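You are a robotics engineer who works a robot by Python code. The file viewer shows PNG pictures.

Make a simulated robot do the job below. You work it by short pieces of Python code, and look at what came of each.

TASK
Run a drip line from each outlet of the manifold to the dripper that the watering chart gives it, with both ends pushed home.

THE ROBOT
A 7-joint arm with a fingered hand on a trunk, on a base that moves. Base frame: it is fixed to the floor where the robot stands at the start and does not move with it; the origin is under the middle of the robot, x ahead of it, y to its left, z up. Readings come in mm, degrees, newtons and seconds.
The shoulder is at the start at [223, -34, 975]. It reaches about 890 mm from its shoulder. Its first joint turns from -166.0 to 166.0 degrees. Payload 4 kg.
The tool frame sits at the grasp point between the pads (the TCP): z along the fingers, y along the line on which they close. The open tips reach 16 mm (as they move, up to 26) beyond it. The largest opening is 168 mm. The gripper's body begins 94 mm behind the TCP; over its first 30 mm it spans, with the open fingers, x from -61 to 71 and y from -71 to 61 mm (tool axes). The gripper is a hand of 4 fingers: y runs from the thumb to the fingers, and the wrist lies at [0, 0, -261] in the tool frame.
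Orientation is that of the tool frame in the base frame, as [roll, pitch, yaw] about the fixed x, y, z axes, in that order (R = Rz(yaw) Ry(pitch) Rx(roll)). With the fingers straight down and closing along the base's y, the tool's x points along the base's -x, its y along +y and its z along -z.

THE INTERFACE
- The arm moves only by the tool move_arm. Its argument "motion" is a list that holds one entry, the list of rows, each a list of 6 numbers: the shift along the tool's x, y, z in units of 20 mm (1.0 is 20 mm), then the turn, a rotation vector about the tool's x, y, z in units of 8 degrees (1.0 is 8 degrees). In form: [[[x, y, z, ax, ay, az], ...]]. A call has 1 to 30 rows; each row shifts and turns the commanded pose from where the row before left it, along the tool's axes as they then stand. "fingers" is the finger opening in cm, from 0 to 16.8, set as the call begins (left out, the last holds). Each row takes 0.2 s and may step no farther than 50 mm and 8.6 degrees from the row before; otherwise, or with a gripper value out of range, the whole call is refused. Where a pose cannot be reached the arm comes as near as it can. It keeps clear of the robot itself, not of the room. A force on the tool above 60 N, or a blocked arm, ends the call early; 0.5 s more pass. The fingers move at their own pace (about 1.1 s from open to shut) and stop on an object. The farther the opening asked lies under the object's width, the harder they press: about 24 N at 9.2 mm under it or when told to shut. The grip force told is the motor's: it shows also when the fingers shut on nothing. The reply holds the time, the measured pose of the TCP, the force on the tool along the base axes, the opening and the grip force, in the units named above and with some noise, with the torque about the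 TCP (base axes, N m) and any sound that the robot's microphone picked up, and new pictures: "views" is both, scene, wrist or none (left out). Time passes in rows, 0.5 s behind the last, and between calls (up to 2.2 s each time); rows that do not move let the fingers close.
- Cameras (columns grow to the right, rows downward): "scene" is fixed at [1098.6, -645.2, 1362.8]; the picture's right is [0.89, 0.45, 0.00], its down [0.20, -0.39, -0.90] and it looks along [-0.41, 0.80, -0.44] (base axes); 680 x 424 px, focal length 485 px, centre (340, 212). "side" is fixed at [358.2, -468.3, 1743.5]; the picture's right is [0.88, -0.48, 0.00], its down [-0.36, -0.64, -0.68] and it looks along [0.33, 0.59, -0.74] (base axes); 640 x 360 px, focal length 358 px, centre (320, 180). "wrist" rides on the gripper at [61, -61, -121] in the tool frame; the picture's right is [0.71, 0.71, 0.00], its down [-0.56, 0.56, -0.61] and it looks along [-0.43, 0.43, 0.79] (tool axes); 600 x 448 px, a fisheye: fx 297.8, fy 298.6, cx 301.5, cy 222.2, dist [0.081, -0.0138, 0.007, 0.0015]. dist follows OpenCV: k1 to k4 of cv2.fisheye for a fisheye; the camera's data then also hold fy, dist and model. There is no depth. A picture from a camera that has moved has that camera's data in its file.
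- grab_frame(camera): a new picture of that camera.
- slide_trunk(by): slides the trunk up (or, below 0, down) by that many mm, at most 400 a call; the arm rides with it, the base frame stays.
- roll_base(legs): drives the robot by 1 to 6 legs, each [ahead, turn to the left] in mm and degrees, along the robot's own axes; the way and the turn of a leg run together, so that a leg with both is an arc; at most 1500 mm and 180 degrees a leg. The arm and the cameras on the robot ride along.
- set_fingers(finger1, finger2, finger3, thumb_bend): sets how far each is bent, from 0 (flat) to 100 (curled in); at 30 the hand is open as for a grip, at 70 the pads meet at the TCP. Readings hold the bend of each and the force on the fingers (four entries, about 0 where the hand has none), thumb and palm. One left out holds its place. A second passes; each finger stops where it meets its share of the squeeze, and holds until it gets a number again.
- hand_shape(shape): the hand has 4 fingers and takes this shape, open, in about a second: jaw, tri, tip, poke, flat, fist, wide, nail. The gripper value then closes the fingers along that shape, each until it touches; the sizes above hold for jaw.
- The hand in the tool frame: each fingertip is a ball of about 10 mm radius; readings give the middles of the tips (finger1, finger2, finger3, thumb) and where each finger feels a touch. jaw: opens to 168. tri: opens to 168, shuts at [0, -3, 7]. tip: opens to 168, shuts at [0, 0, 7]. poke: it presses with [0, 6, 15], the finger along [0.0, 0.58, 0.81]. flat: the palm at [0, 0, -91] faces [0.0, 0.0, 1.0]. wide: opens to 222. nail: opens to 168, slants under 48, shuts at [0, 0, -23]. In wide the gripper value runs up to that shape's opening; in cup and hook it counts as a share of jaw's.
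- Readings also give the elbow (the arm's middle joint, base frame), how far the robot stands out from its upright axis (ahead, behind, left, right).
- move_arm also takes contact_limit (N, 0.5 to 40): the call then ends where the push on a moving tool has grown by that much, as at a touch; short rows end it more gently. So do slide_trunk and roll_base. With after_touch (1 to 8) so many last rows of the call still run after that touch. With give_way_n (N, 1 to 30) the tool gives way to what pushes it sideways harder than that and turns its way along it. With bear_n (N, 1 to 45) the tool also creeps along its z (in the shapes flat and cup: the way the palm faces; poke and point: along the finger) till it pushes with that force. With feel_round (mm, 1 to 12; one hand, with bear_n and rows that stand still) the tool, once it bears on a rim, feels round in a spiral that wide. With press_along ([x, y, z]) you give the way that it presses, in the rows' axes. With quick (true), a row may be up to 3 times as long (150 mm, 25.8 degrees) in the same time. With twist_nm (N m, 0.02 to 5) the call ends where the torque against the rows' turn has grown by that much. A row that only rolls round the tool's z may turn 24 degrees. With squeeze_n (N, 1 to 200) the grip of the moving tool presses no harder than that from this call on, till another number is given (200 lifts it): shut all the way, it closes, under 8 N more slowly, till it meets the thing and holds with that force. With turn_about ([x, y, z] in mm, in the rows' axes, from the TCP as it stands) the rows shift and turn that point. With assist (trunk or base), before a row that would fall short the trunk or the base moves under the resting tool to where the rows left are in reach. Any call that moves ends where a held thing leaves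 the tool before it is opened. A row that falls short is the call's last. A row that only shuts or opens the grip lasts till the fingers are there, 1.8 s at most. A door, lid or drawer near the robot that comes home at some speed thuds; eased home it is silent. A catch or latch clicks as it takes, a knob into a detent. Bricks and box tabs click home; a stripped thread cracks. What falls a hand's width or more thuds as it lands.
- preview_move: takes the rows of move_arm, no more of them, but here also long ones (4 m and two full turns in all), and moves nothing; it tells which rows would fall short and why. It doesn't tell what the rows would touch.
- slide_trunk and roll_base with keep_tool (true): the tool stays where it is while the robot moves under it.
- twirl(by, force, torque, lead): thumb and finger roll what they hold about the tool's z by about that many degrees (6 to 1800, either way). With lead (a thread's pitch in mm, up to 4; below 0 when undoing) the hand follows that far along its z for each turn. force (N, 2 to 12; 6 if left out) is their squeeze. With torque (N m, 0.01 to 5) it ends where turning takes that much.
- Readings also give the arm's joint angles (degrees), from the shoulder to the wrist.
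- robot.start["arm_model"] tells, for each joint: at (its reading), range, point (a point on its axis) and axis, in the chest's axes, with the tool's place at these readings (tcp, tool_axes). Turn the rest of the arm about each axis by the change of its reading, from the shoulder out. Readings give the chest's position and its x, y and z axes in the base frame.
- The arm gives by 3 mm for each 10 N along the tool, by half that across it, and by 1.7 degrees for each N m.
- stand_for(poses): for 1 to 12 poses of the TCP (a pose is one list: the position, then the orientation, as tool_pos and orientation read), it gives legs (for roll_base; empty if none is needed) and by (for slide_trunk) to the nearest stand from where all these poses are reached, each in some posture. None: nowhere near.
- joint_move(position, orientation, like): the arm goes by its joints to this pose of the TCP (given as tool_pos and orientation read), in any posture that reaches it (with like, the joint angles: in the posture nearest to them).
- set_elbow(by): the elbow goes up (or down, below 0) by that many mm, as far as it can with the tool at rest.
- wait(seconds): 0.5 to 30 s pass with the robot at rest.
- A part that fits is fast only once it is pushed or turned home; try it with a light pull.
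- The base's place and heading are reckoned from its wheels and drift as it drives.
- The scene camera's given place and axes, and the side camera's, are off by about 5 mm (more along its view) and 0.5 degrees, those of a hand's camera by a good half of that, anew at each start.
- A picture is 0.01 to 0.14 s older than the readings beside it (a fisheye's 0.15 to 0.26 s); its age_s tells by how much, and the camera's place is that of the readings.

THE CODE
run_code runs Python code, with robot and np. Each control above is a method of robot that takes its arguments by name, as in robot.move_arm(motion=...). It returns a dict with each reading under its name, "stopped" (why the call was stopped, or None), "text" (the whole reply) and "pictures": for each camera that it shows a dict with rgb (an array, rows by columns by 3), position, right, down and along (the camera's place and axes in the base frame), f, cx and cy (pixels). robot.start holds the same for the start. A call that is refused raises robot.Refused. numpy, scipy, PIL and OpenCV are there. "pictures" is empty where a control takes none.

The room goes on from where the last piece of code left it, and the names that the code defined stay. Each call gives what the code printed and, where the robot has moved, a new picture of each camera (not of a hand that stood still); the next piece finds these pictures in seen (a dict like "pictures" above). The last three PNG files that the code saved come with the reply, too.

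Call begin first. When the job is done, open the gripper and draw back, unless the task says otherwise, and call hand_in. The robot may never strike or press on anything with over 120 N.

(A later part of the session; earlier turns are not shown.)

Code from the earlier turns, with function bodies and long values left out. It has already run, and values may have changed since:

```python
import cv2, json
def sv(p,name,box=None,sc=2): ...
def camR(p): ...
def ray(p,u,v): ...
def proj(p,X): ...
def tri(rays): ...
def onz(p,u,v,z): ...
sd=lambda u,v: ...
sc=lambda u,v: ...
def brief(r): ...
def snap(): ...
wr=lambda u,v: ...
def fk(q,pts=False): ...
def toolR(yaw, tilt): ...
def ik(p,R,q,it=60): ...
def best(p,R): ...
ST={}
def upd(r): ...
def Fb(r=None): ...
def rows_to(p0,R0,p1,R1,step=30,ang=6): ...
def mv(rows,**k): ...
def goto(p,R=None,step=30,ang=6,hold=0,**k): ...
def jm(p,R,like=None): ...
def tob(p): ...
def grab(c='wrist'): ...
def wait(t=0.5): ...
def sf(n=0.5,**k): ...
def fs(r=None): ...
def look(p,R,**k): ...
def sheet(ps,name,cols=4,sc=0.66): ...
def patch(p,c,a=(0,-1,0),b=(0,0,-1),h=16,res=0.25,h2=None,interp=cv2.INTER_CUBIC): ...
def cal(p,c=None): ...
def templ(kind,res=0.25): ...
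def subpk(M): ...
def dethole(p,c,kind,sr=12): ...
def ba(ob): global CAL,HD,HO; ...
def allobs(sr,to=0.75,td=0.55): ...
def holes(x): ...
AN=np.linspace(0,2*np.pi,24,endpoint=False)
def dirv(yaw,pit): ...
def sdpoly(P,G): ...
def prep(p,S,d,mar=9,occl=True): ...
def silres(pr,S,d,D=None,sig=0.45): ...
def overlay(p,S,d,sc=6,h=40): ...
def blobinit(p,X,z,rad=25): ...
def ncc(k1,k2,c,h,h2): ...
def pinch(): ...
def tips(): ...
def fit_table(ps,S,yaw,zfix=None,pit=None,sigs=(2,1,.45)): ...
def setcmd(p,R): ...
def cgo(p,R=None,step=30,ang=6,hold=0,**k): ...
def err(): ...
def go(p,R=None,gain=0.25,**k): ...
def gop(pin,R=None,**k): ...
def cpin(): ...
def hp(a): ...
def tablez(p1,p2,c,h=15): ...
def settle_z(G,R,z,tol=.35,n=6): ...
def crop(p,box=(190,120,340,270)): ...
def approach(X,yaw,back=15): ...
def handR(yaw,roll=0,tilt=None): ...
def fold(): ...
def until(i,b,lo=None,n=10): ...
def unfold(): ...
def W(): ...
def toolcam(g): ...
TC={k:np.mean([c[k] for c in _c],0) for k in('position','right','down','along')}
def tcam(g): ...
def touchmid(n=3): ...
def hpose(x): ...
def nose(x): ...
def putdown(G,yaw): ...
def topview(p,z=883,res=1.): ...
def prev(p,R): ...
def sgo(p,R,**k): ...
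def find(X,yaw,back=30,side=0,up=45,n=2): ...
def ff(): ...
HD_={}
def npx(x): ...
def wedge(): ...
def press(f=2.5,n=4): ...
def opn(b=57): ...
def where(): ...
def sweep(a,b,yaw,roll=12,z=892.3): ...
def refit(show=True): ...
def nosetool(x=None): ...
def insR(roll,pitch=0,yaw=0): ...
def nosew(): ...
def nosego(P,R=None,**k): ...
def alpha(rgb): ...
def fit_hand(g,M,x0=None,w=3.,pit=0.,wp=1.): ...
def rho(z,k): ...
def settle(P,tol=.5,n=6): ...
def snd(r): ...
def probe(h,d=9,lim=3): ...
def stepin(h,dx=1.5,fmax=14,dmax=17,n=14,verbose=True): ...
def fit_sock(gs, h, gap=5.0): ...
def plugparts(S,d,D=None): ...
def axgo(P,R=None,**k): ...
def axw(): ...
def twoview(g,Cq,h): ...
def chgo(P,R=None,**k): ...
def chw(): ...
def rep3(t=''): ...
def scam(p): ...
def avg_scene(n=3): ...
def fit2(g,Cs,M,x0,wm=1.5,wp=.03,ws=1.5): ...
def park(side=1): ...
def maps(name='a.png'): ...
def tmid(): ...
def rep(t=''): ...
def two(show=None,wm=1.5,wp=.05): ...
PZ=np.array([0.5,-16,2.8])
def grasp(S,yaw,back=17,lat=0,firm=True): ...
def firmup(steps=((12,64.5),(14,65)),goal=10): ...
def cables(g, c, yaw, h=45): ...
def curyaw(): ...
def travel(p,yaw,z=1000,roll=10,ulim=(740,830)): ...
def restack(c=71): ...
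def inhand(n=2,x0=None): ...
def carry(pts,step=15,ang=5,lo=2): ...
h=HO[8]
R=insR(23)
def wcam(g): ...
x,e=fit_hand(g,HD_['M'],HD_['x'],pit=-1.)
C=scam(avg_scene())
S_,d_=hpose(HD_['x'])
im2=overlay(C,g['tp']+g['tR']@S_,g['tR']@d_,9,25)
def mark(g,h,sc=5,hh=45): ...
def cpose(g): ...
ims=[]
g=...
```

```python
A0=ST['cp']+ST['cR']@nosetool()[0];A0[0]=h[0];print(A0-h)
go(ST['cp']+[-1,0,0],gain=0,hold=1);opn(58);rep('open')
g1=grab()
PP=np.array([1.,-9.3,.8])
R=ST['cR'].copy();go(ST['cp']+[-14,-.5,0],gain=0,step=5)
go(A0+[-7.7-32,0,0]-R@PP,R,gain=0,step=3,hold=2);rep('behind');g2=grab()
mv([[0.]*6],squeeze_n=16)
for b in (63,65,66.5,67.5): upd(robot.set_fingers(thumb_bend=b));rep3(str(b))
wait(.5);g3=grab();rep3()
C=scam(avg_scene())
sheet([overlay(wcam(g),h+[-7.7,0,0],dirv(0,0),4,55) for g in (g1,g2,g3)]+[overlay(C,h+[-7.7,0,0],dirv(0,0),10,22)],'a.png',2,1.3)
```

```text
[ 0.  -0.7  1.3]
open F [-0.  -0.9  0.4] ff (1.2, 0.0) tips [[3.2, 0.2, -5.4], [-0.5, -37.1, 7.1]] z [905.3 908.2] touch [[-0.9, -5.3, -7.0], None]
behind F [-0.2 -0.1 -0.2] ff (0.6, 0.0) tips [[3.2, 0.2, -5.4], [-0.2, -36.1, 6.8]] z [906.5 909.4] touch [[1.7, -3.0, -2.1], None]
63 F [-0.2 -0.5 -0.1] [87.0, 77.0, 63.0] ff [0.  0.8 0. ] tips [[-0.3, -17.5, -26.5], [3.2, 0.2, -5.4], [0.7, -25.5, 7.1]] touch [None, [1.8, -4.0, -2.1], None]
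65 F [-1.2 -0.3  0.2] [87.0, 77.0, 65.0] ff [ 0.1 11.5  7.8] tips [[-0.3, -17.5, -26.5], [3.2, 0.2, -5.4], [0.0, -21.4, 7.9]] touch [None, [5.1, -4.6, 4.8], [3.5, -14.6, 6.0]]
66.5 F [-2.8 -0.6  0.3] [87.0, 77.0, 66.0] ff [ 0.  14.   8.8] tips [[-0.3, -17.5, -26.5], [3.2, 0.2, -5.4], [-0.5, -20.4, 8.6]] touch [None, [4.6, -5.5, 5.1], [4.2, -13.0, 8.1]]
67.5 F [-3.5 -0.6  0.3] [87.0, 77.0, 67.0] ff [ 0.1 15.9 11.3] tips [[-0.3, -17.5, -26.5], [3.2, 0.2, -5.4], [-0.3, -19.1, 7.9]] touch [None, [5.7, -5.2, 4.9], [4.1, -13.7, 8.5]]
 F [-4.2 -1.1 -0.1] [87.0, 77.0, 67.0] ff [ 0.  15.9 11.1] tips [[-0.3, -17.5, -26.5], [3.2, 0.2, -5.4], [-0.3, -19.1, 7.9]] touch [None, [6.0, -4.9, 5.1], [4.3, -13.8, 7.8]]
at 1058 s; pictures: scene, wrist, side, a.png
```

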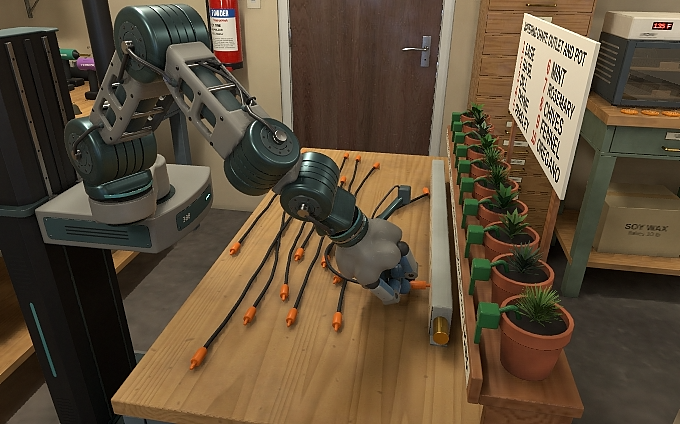

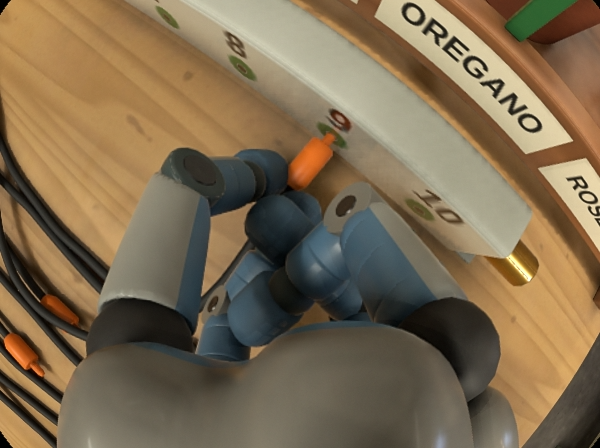

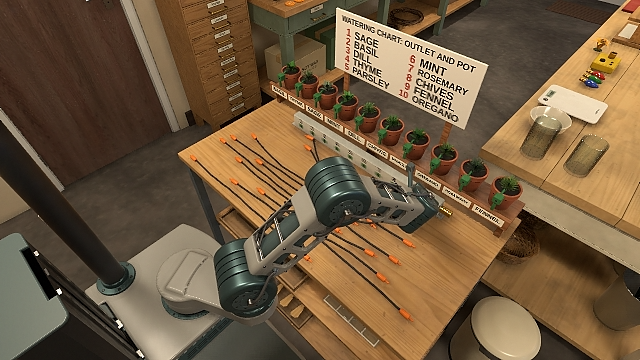

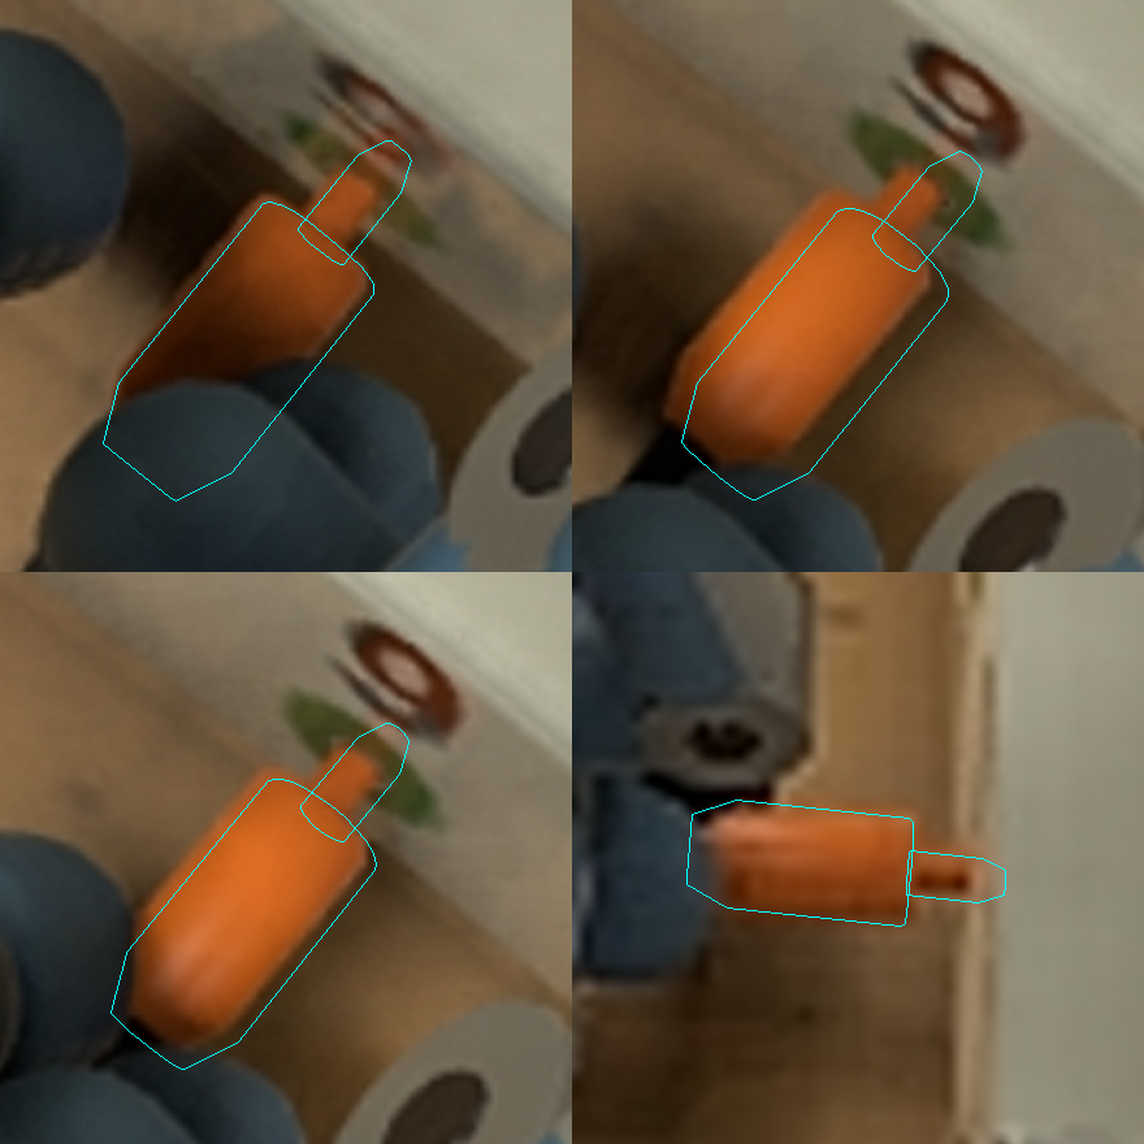

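```python
ims=[];c0=ST['cp'].copy()
for i in range(10):
    r=go(ST['cp']+[1.5,0,0],gain=0,hold=3);F=Fb();s_=snd(r);g=grab()
    print(round((ST['cp']-c0)[0],1),'F',F,ff(),r['fingertips'][2:],r['touch'][2:],s_);ims.append(overlay(wcam(g),h+[-4,0,0],dirv(0,0),3,50))
    if -F[0]>20 or s_ or min(ff())<3: break
sheet(ims,'a.png',4,1.1)
```

```text
1.5 F [-7.  -1.4 -0.1] (17.1, 11.9) [[3.2, 0.2, -5.4], [-0.3, -19.1, 7.9]] [[6.6, -5.1, 5.7], [4.1, -14.0, 7.9]] []
3.0 F [-10.6  -1.    0.2] (16.4, 11.2) [[3.2, 0.2, -5.4], [0.0, -20.0, 8.0]] [[4.7, -4.4, 4.4], [4.2, -14.0, 7.4]] []
off [-4.6 -1.3 -1.   0.   0.5  0.1] [65.3, -37.1, 38.8, 95.7, -35.4, 21.0, 88.2]
4.5 F [-11.7  -1.4   0.1] (18.7, 12.8) [[3.2, 0.2, -5.4], [-0.4, -19.2, 8.3]] [[6.5, -4.9, 4.4], [4.0, -13.8, 7.8]] []
off [-6.9  0.1 -1.2  0.2  0.4  0.2] [65.1, -36.9, 39.1, 95.4, -35.5, 21.1, 88.3]
6.0 F [-15.2  -1.    1.6] (20.1, 13.8) [[2.6, -0.3, -6.1], [-0.4, -19.2, 8.3]] [[5.3, -4.7, 4.9], [4.3, -14.6, 6.5]] []
off [-7.9  0.  -0.7  0.2  0.5  0.3] [65.0, -36.7, 39.2, 95.2, -35.5, 21.4, 88.4]
7.5 F [-17.9  -1.4   0.9] (21.4, 14.7) [[2.6, -0.3, -6.1], [-0.4, -19.2, 8.3]] [[4.7, -4.9, 3.9], [3.1, -14.2, 7.0]] []
off [-7.5  0.2 -1.4  0.3  0.7  0.5] [64.8, -36.6, 39.3, 95.0, -35.6, 21.5, 88.5]
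9.0 F [-20.   -1.5   1. ] (22.3, 15.3) [[2.6, -0.3, -6.1], [-0.4, -19.2, 8.3]] [[4.4, -5.5, 3.9], [3.0, -13.8, 7.2]] []
at 1063 s; pictures: scene, wrist, side, a.png
```

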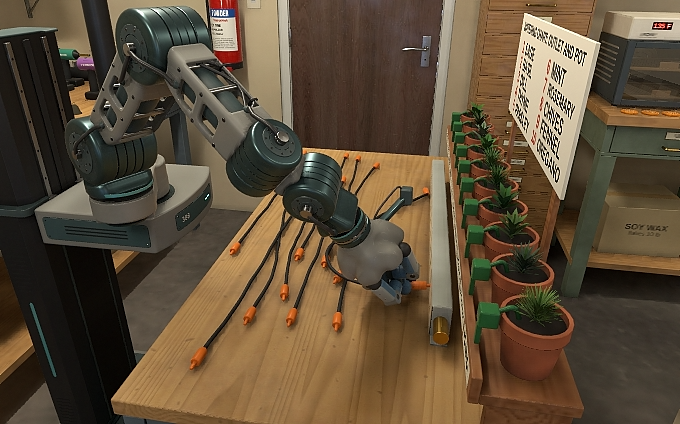

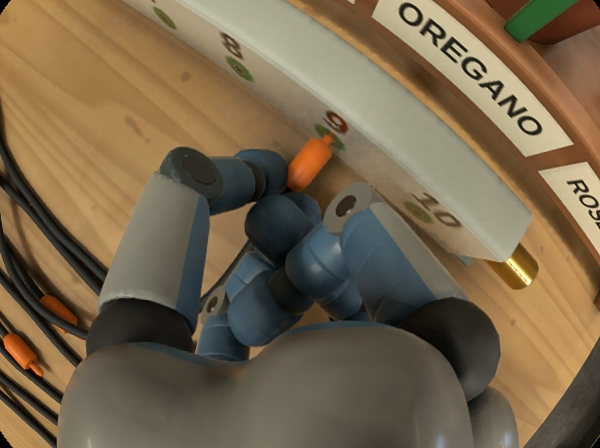

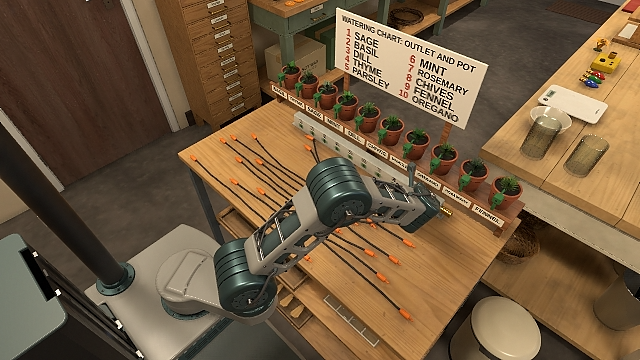

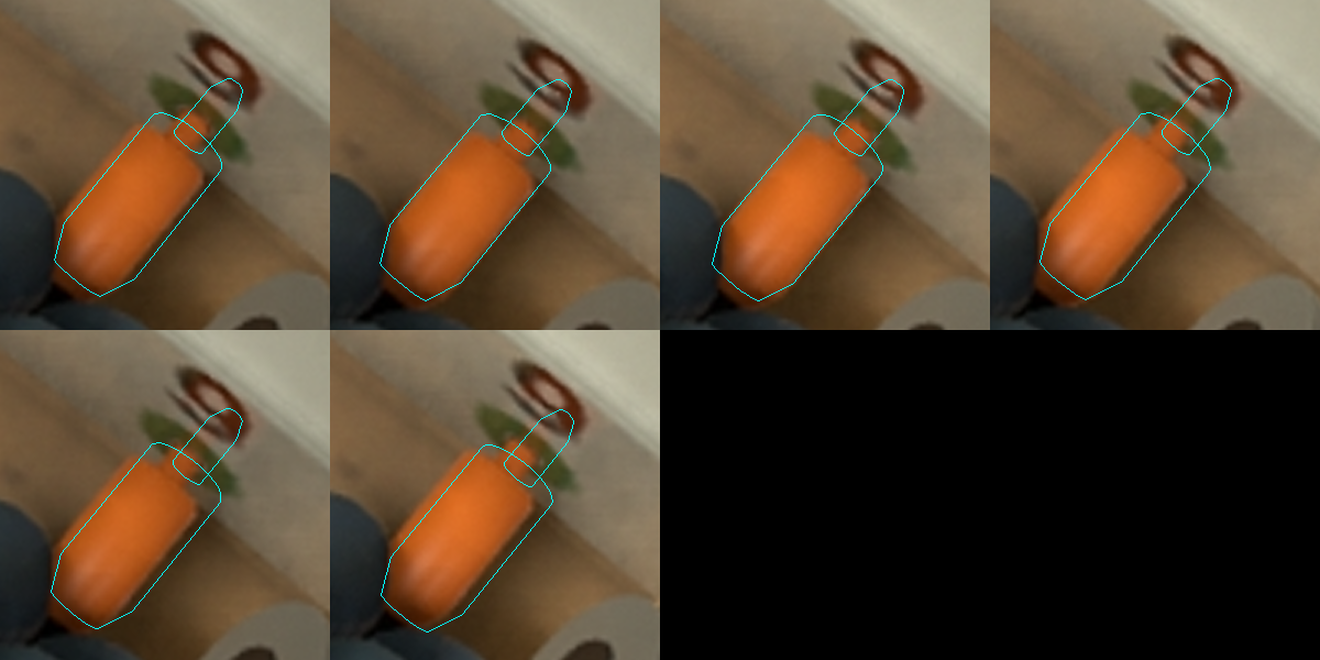

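```python
c1=ST['cp'].copy();ims=[]
for dy,dz in ((-.8,.5),(-1.8,.5),(-.8,1.8),(.5,.5),(-.8,-1),(-.8,.5)):
    r=cgo(c1+[0,dy,dz],hold=3);F=Fb();s_=snd(r);g=grab()
    print(dy,dz,'F',F,ff(),r['touch'][2:],s_);ims.append(overlay(wcam(g),h+[-4,0,0],dirv(0,0),4,42))
    if s_ or min(ff())<3: break
C=scam(avg_scene());ims.append(overlay(C,h+[-4,0,0],dirv(0,0),8,21))
sheet(ims,'a.png',4,1.)
```

```text
-0.8 0.5 F [-19.8  -0.9   0.5] (21.4, 15.8) [[4.5, -4.8, 3.9], [3.4, -14.0, 6.5]] []
-1.8 0.5 F [-20.2  -0.2   0.9] (20.9, 16.1) [[4.7, -4.8, 4.3], [3.1, -14.5, 7.0]] []
-0.8 1.8 F [-17.4  -0.1   0.3] (19.8, 15.8) [[4.9, -5.6, 3.5], [2.9, -13.8, 6.3]] []
0.5 0.5 F [-11.5  -1.6   1. ] (19.6, 13.0) [[5.9, -5.1, 3.5], [4.2, -13.8, 6.9]] []
-0.8 -1 F [-12.4  -0.8   3.2] (18.6, 13.5) [[6.1, -4.9, 3.5], [3.9, -14.3, 7.1]] []
-0.8 0.5 F [-9.9 -0.6  1.6] (18.3, 13.2) [[6.1, -5.6, 4.2], [3.8, -13.7, 7.5]] []
at 1069 s; pictures: scene, wrist, side, a.png
```

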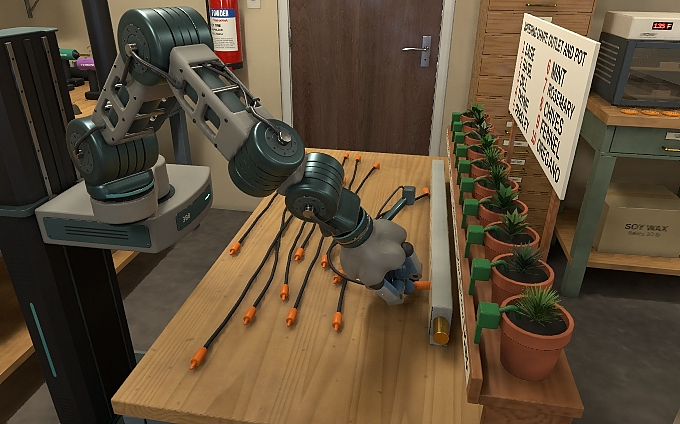

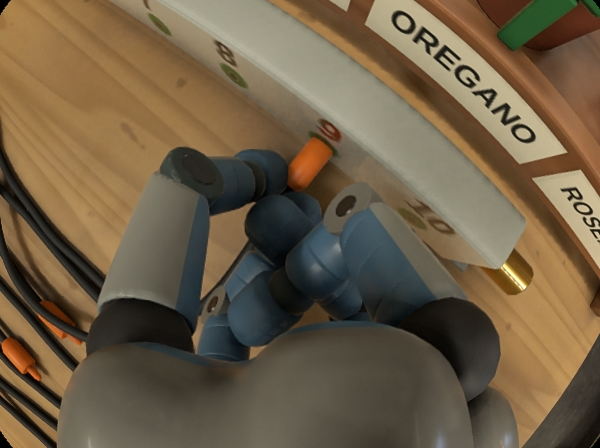

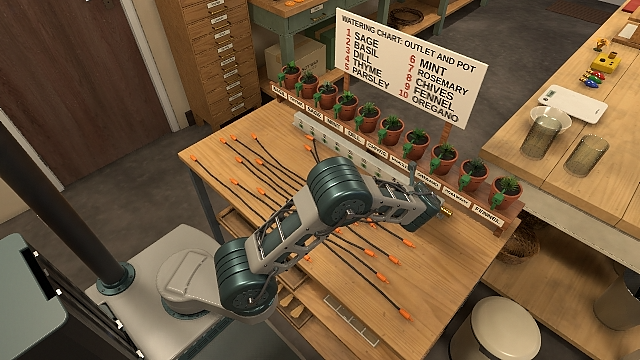

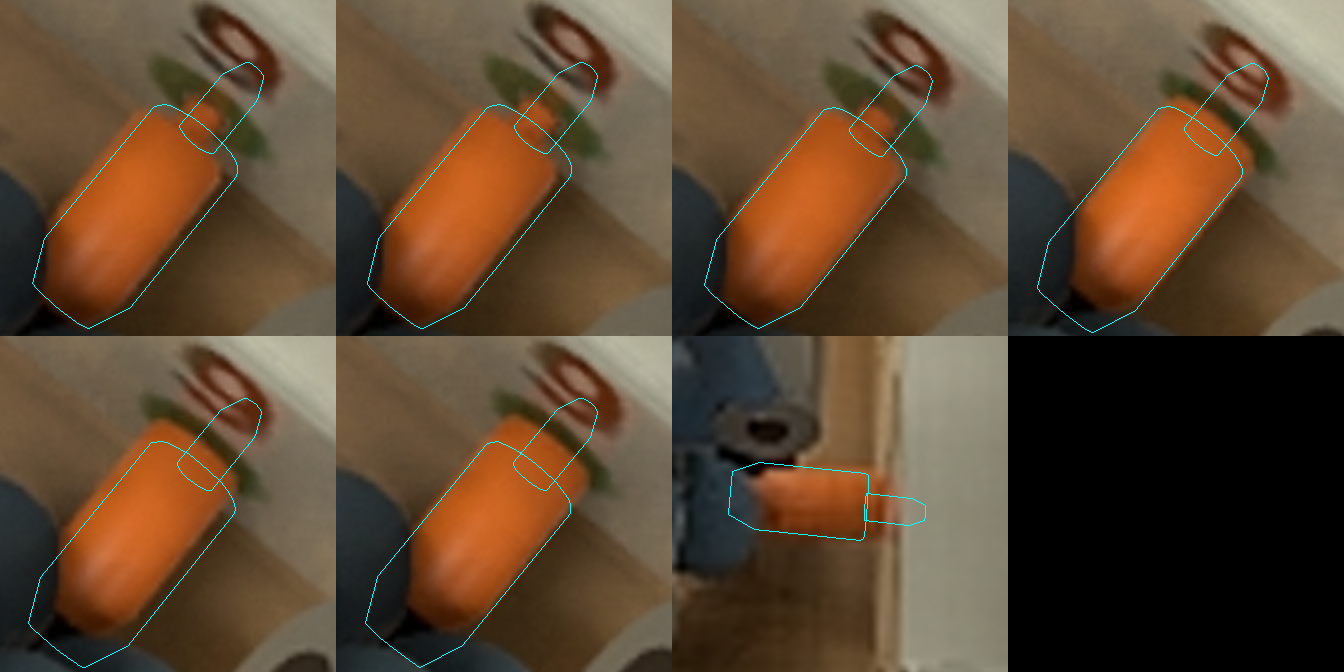

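```python
c1=ST['cp'].copy();ims=[]
for dx,dy,dz in ((1.5,0,.7),(3,0,.7),(3,0,1.6),(3,1,.7),(4.5,0,.7),(4.5,-1,.7),(4.5,0,1.6),(4.5,1,.7),(4.5,0,-.3),(4.5,0,.7)):
    r=cgo(c1+[dx,dy,dz],hold=3);F=Fb();s_=snd(r);g=grab()
    print(dx,dy,dz,'F',F,ff(),r['touch'][2:],s_,(ST['p']+ST['R']@PP-h));ims.append(overlay(wcam(g),h+[0,0,0],dirv(0,0),4,42))
    if min(ff())<3: break
C=scam(avg_scene());ims.append(overlay(C,h+[0,0,0],dirv(0,0),8,21))
sheet(ims,'a.png',4,1.);print(r['text'])
```

```text
1.5 0 0.7 F [-12.1   0.1   1.1] (18.6, 14.3) [[5.2, -5.1, 4.2], [4.4, -14.2, 6.8]] [] [-32.7  -2.3   2.4]
3 0 0.7 F [-16.2  -0.1   1.6] (20.1, 15.5) [[5.3, -5.1, 3.8], [3.0, -13.9, 7.3]] [] [-34.5  -1.8   2.8]
3 0 1.6 F [-14.3  -0.5   0.4] (19.4, 15.4) [[4.8, -4.8, 3.9], [3.1, -13.6, 7.1]] [] [-33.4  -2.5   3.3]
3 1 0.7 F [-16.1  -2.3   2. ] (21.0, 14.6) [[6.6, -5.3, 3.4], [3.9, -14.0, 6.6]] [] [-32.5  -2.1   3.5]
4.5 0 0.7 F [-20.5  -0.9   2.7] (21.7, 16.3) [[4.7, -4.9, 3.6], [2.4, -14.3, 7.0]] [] [-32.1  -2.3   3.3]
4.5 -1 0.7 F [-19.9  -0.4   3. ] (20.7, 16.1) [[4.9, -5.2, 4.2], [2.5, -14.0, 6.7]] [] [-32.2  -2.3   3.3]
4.5 0 1.6 F [-20.7  -1.1   1.7] (21.5, 16.9) [[4.8, -5.0, 3.5], [3.3, -14.5, 7.0]] [] [-32.1  -2.2   3.5]
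4.5 1 0.7 F [-20.8  -1.1   2.3] (22.3, 16.6) [[5.5, -5.4, 4.1], [2.9, -13.8, 6.6]] [] [-32.   -1.9   3.3]
4.5 0 -0.3 F [-20.7  -1.4   2.6] (22.3, 16.7) [[6.1, -4.3, 4.0], [2.9, -14.1, 7.7]] [] [-32.   -1.9   3.3]
4.5 0 0.7 F [-20.5  -1.4   2.1] (22.2, 16.6) [[6.3, -4.7, 4.2], [2.8, -14.4, 7.9]] [] [-32.   -1.9   3.3]
time: 1077.5
tool_pos: [910.1, -1.3, 902.2]
orientation: [-153.6, -28.2, 5.0]
contact_force: [-19.8, -6.8, 2.5]
mean force: [-19.19, -7.22, 2.12]
moment: [0.04, -0.03, 0.16]
gripper_width: 55.4
grip_force: 18.8
shape: fingers
bend: [100.0, 87.0, 77.0, 66.0]
finger forces: [0.1, 0.1, 22.2, 0.0, 16.6, 0.0]
fingertips: [[-23.7, 0.7, -54.8], [-0.3, -17.5, -26.5], [2.6, -0.3, -6.1], [-0.4, -19.2, 8.3]]
touch: [-, -, [6.3, -4.7, 4.2], [2.8, -14.4, 7.9]]
joint angles: [64.0, -35.9, 39.5, 94.2, -35.5, 21.8, 88.8]
elbow: [582.3, -128.2, 1271.2]
joints allow a turn about the tool's z of: [90.0, -280.0]
trunk travel left (down, up): [-574.0, 16.0]
robot x, y, heading: [220.1, 6.2, 17.4]
stands out: [675.0, 258.0, 267.0, 379.0]
chest position: [219.1, 8.0, 1089.4]
chest axes: [[0.9527, 0.3039, 0.0021], [-0.3039, 0.9527, 0.0001], [-0.0019, -0.0007, 1.0]]
at 1078 s; pictures: scene, wrist, side, a.png
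```

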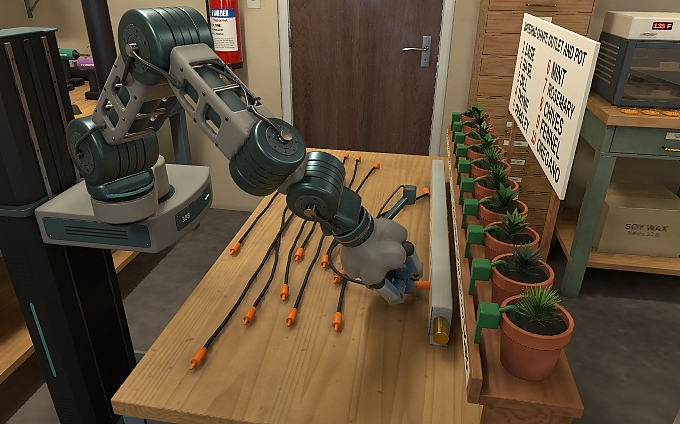

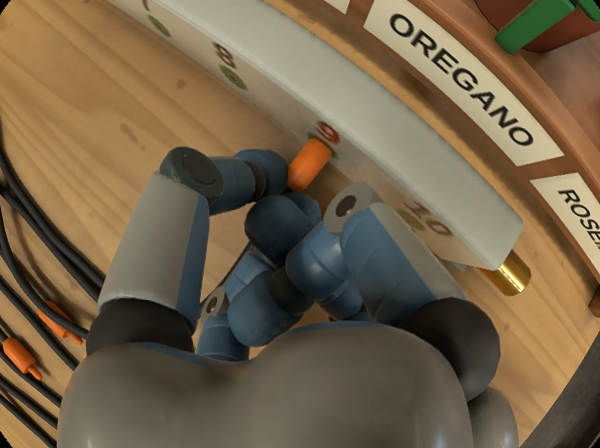

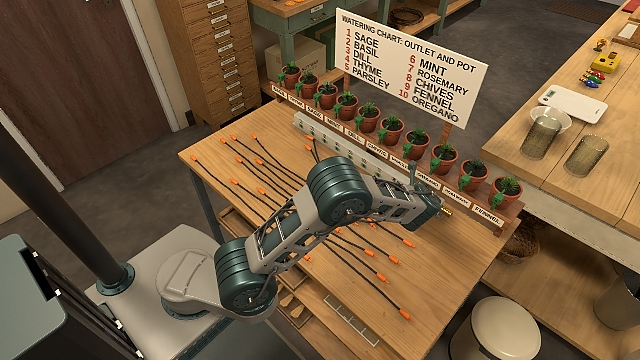

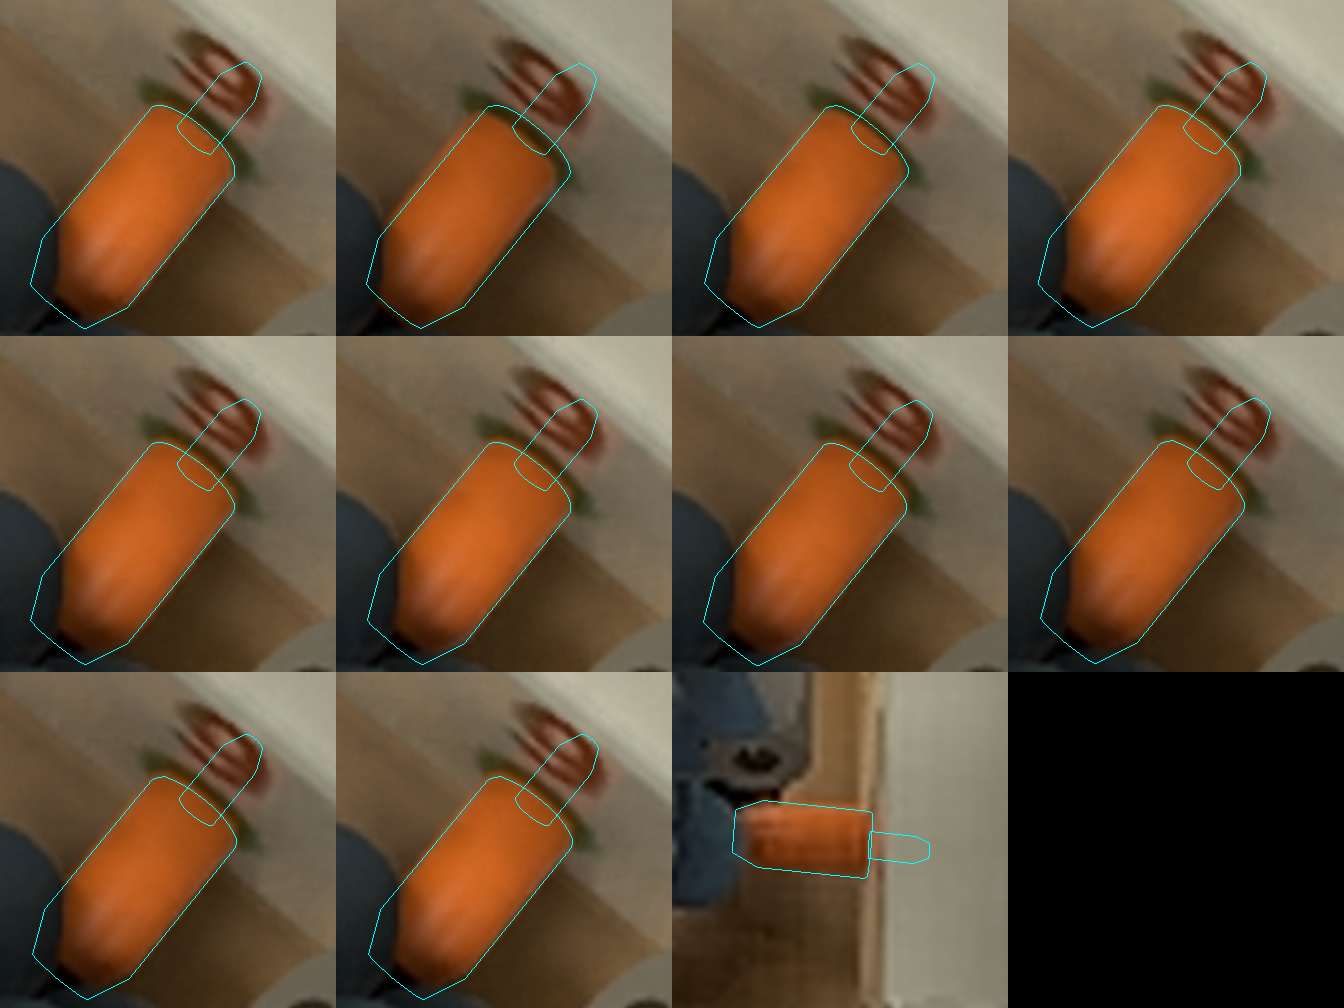

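```python
cgo(ST['cp']+[-7,0,0],step=3,hold=2);print(Fb());opn(60)
cgo(ST['cp']+[-9,0,0],step=3,hold=2);print(Fb(),ST['p']+ST['R']@PP-h)
for b in (65,67,68): upd(robot.set_fingers(thumb_bend=b));rep3(str(b))
ims=[]
for i in range(4):
    r=cgo(ST['cp']+[-.8,0,0],hold=3);F=Fb();g=grab();print(F,ff(),snd(r),ST['p']+ST['R']@PP-h);ims.append(overlay(wcam(g),h,dirv(0,0),4,42))
    if F[0]>3: break
sheet(ims,'a.png',4,1.)
```

```text
[-6.5 -0.5  2. ]
[ 0.1  0.3 -0.1] [-41.8  -0.9   2.6]
65 F [-0.  -0.3 -0.2] [87.0, 77.0, 65.0] ff [0. 0. 0.] tips [[-0.3, -17.5, -26.5], [2.9, 0.6, -5.3], [0.0, -21.1, 6.9]] touch [None, None, None]
67 F [-0.3  0.4  0.8] [87.0, 77.0, 67.0] ff [0.  0.1 0. ] tips [[-0.3, -17.5, -26.5], [2.9, 0.6, -5.3], [-0.1, -19.1, 7.8]] touch [None, None, None]
68 F [-0.2  1.1  1.7] [87.0, 77.0, 68.0] ff [0. 0. 0.] tips [[-0.3, -17.5, -26.5], [2.9, 0.6, -5.3], [1.1, -18.4, 7.5]] touch [None, None, None]
[1.9 1.1 1.5] (0.0, 0.1) [] [-41.7  -0.3   2.3]
[2.7 0.8 1.9] (0.0, 0.0) [] [-42.8  -1.1   2.5]
[3.9 0.9 1.8] (0.0, 0.0) [] [-43.3  -1.1   2.8]
at 1087 s; pictures: scene, wrist, side, a.png
```

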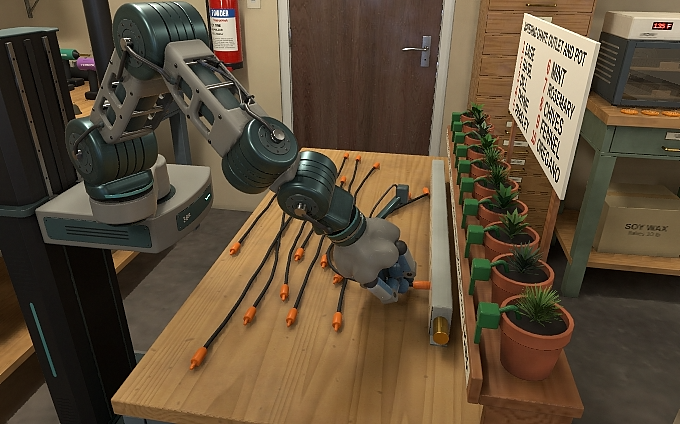

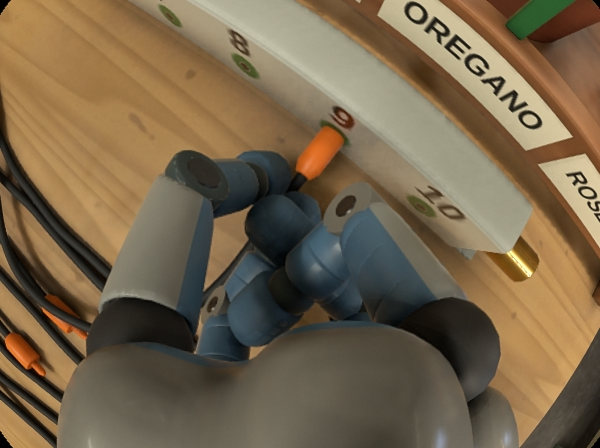

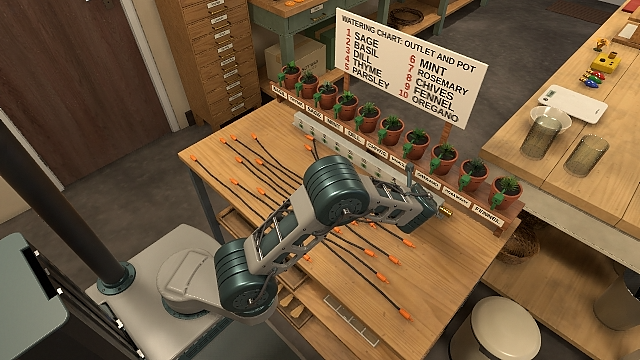

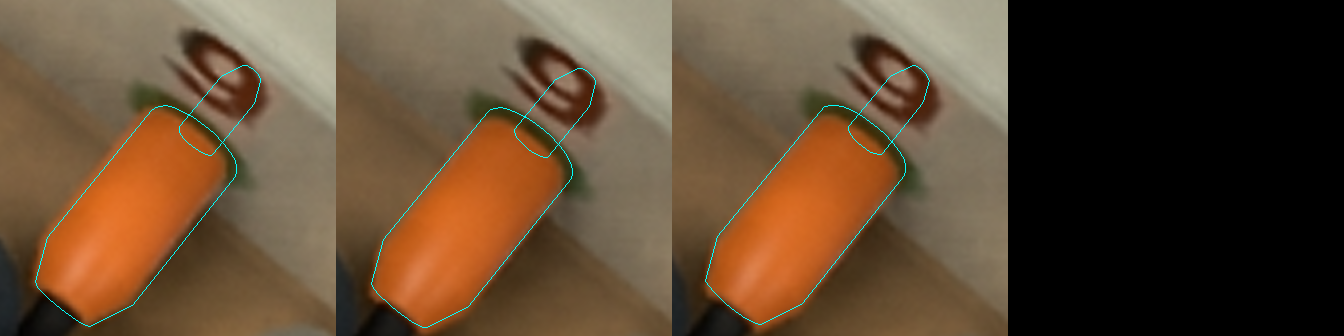

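```python
cgo(ST['cp']+[2,0,0],hold=1);opn(57);cgo(ST['cp']+[0,-2,0]);go(ST['cp']+[0,0,25],step=8)
def sidegap(h,lift=25,roll=23):
    R=handR(0,roll);cam=R@TC['position']
    p=h+[-20,0,lift]-R@PZ;print('cam',p+cam-h)
    go(p,R,hold=2);wait(.5);g=grab();return g
g=sidegap(h,lift=22);sv(overlay(wcam(g),h,dirv(0,0),10,40),'a.png',None,1)
uv=proj(wcam(g),h).astype(int);sv(g,'b.png',(uv[0]-40,uv[1]-30,uv[0]+30,uv[1]+45),10);print(Fb())
```

```text
cam [-26.8 -13.5 165.8]
[-0.2  0.1  0.5]
at 1093 s; pictures: scene, wrist, side, a.png, b.png
```

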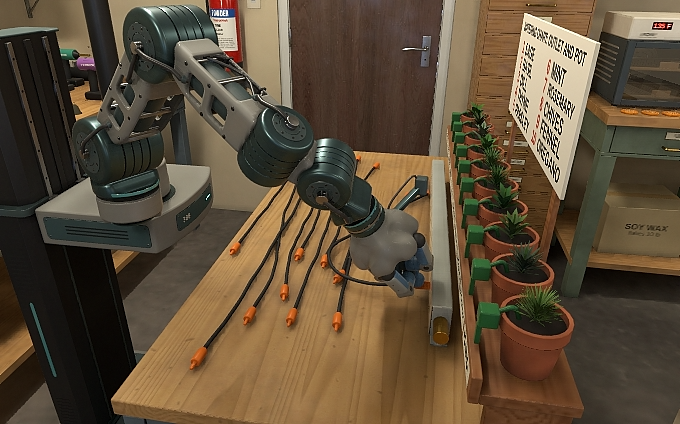

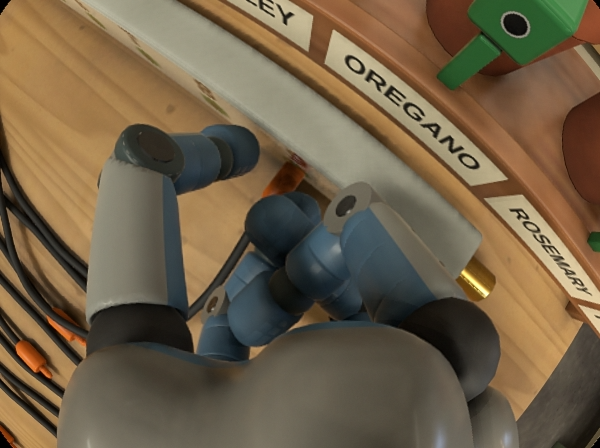

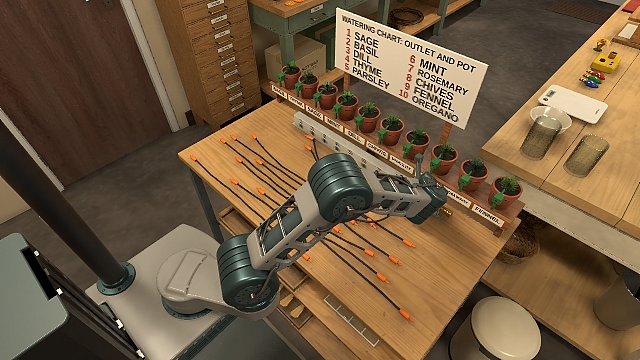

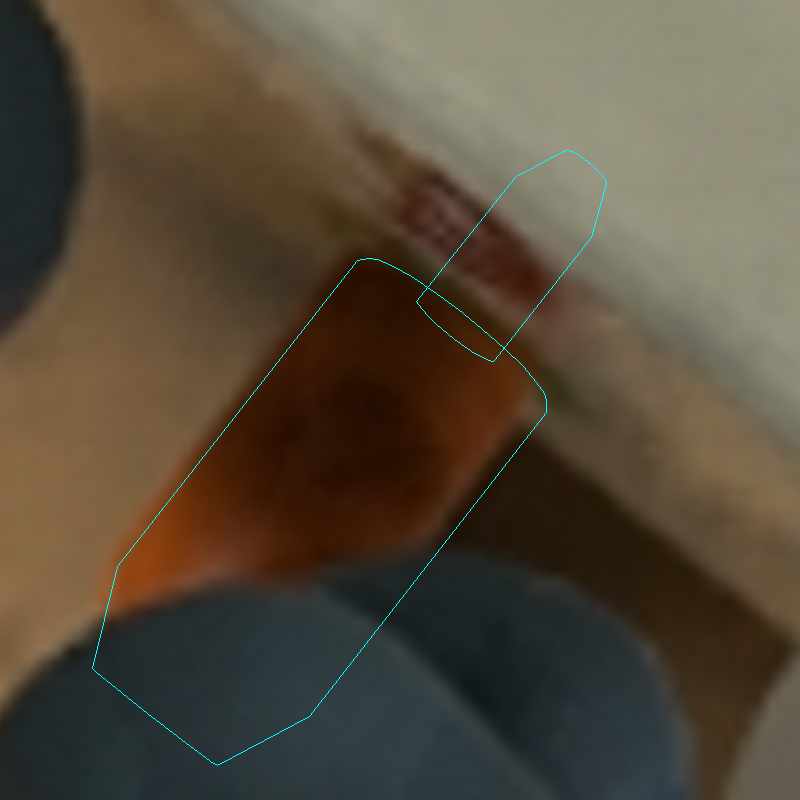

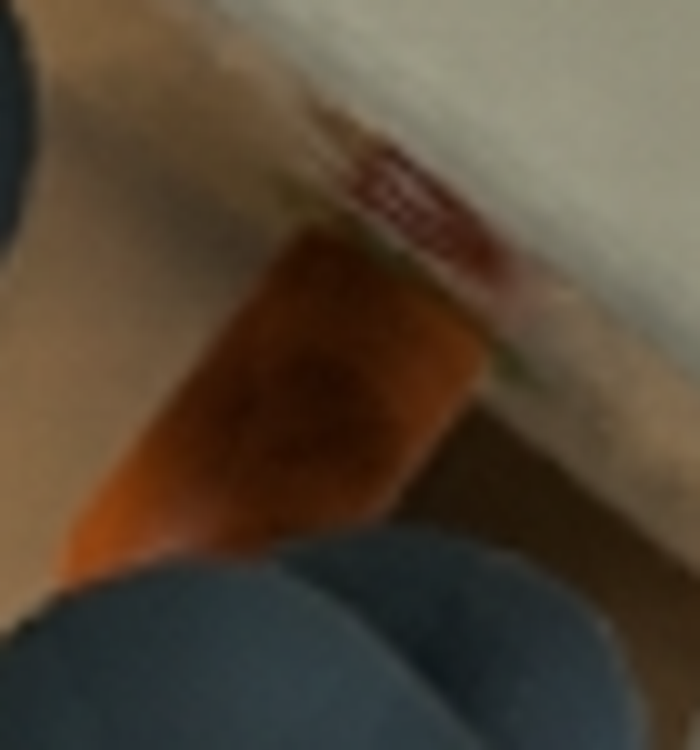

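```python
DONE={'o9':1}
go(ST['cp']+[-50,0,40]);park(1);Cs,Ss=maps()
```

```text
at 1099 s; pictures: scene, wrist, side, a.png
```

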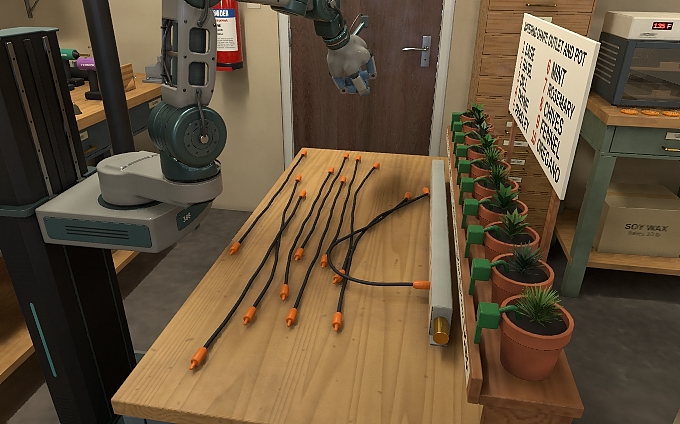

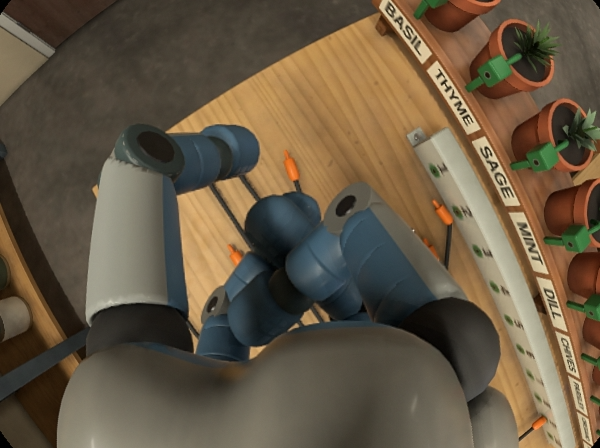

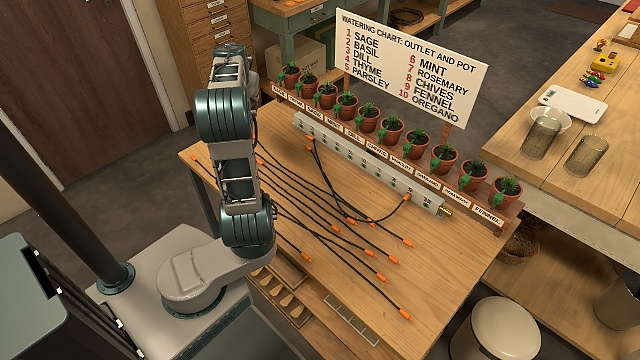

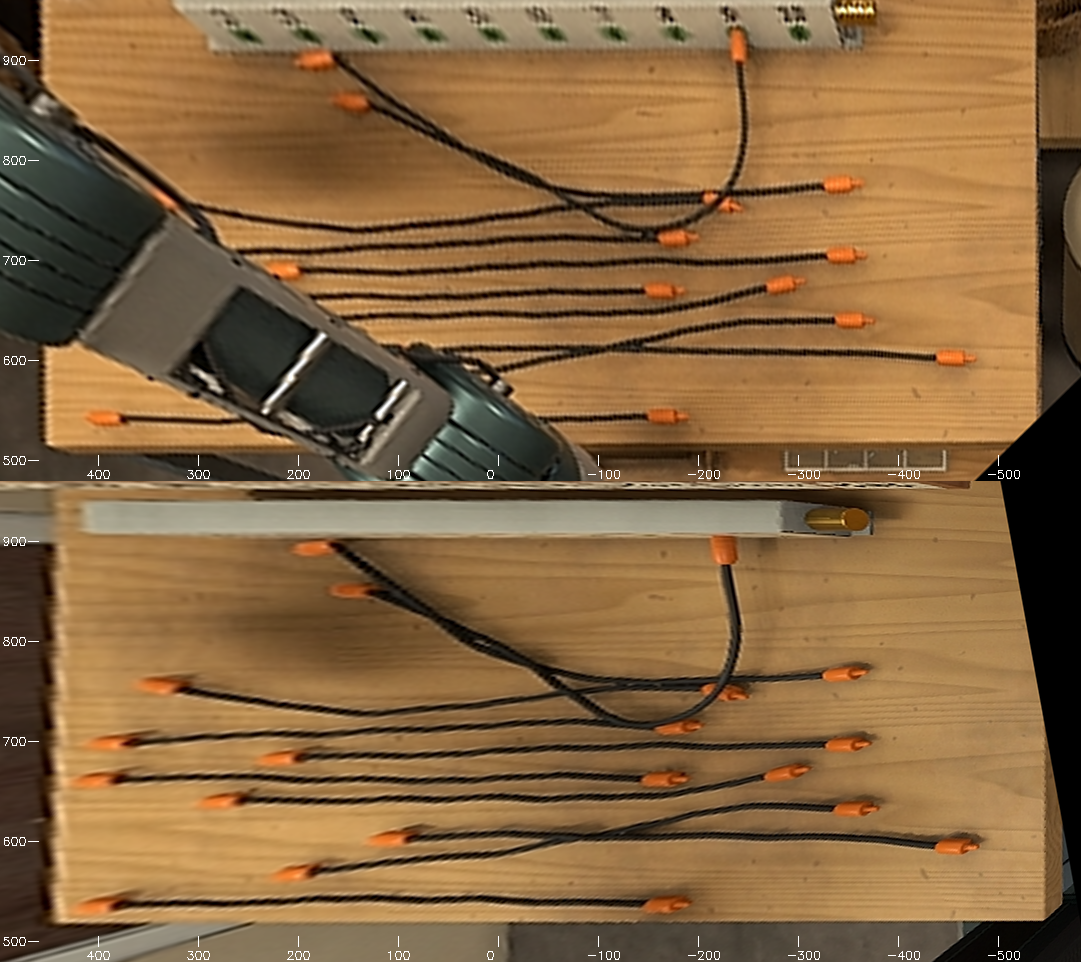

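```python
def peek(c,yaw=0,z=1010,hw=150,hh=100,back=35,side=-45,res=.4):
    d=dirv(yaw,0);l=np.array([-d[1],d[0],0]);p=np.r_[c[:2],0]-back*d+side*l
    travel(p[:2],yaw,z=z,roll=10);wait(.5);g=grab();return g
def tv(g,c,hw=150,hh=100,res=.4,z=884):
    im=patch(wcam(g) if g['name']=='wrist' else g,[c[0],c[1],z],a=(0,-1,0),b=(-1,0,0),h=hw,h2=hh,res=res).copy()
    for v in range(int(np.ceil((c[1]-hw)/50)*50),int(c[1]+hw),50):
        x=int((c[1]+hw-v)/res);cv2.line(im,(x,im.shape[0]-22),(x,im.shape[0]-14),(255,255,255));cv2.putText(im,str(v),(x-12,im.shape[0]-3),0,.4,(255,255,255))
    for u in range(int(np.ceil((c[0]-hh)/50)*50),int(c[0]+hh),50):
        y=int((c[0]+hh-u)/res);cv2.line(im,(28,y),(36,y),(255,255,255));cv2.putText(im,str(u),(1,y+4),0,.4,(255,255,255))
    return im
g=peek([800,20],back=70,side=-90,z=980);sv(tv(g,[800,40],200,110,.35),'a.png',None,1)
```

```text
at 1105 s; pictures: scene, wrist, side, a.png
```

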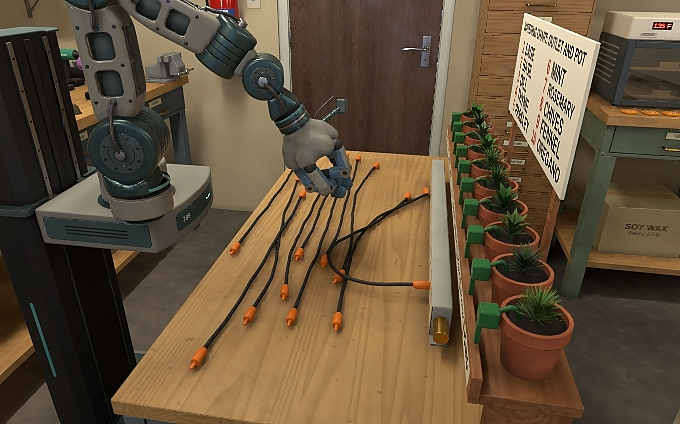

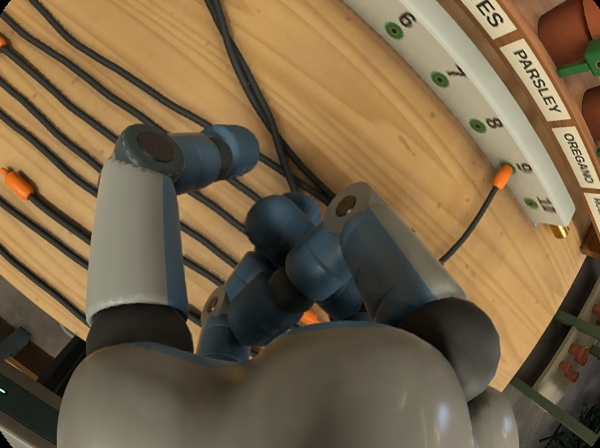

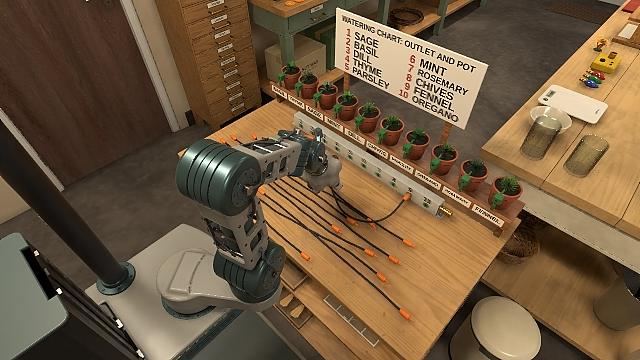

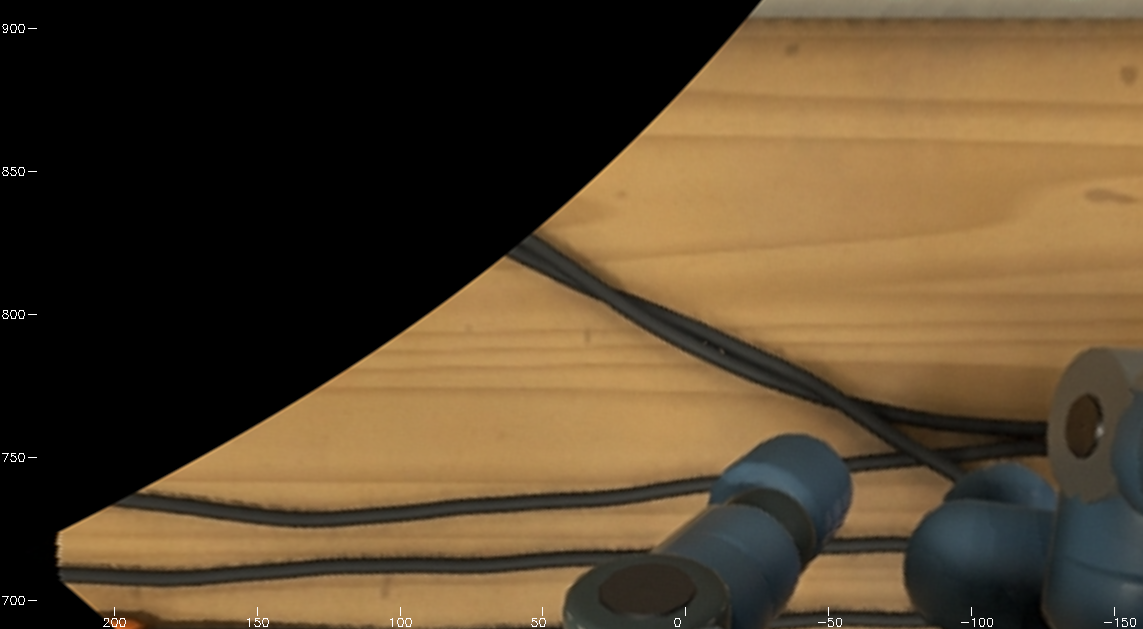

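```python
travel(np.array([740,-310]),-90,z=985,roll=8)
sweep([748,-325],[785,-325],-90,roll=6)
go(ST['cp']+[0,0,30])
S,yw=find([805,-355],-80);g=ST['g']
sv(tv(g,[790,-350],100,110,.35),'a.png',None,1)
```

```text
STOPPED stopped in row 5: the force on the tool changed by as much as was asked; the commanded pose now lies on the row's line, as far along as the tool got
thumb z 892.5925624571217
[-0.7  1.4  1. ]
plug [ 796.4 -353.7  886.3] -97.2 0.09 [18.5, -9.4, 13.3, 130.0, 30.1, 11.5, 172.4]
at 1120 s; pictures: scene, wrist, side, a.png
```

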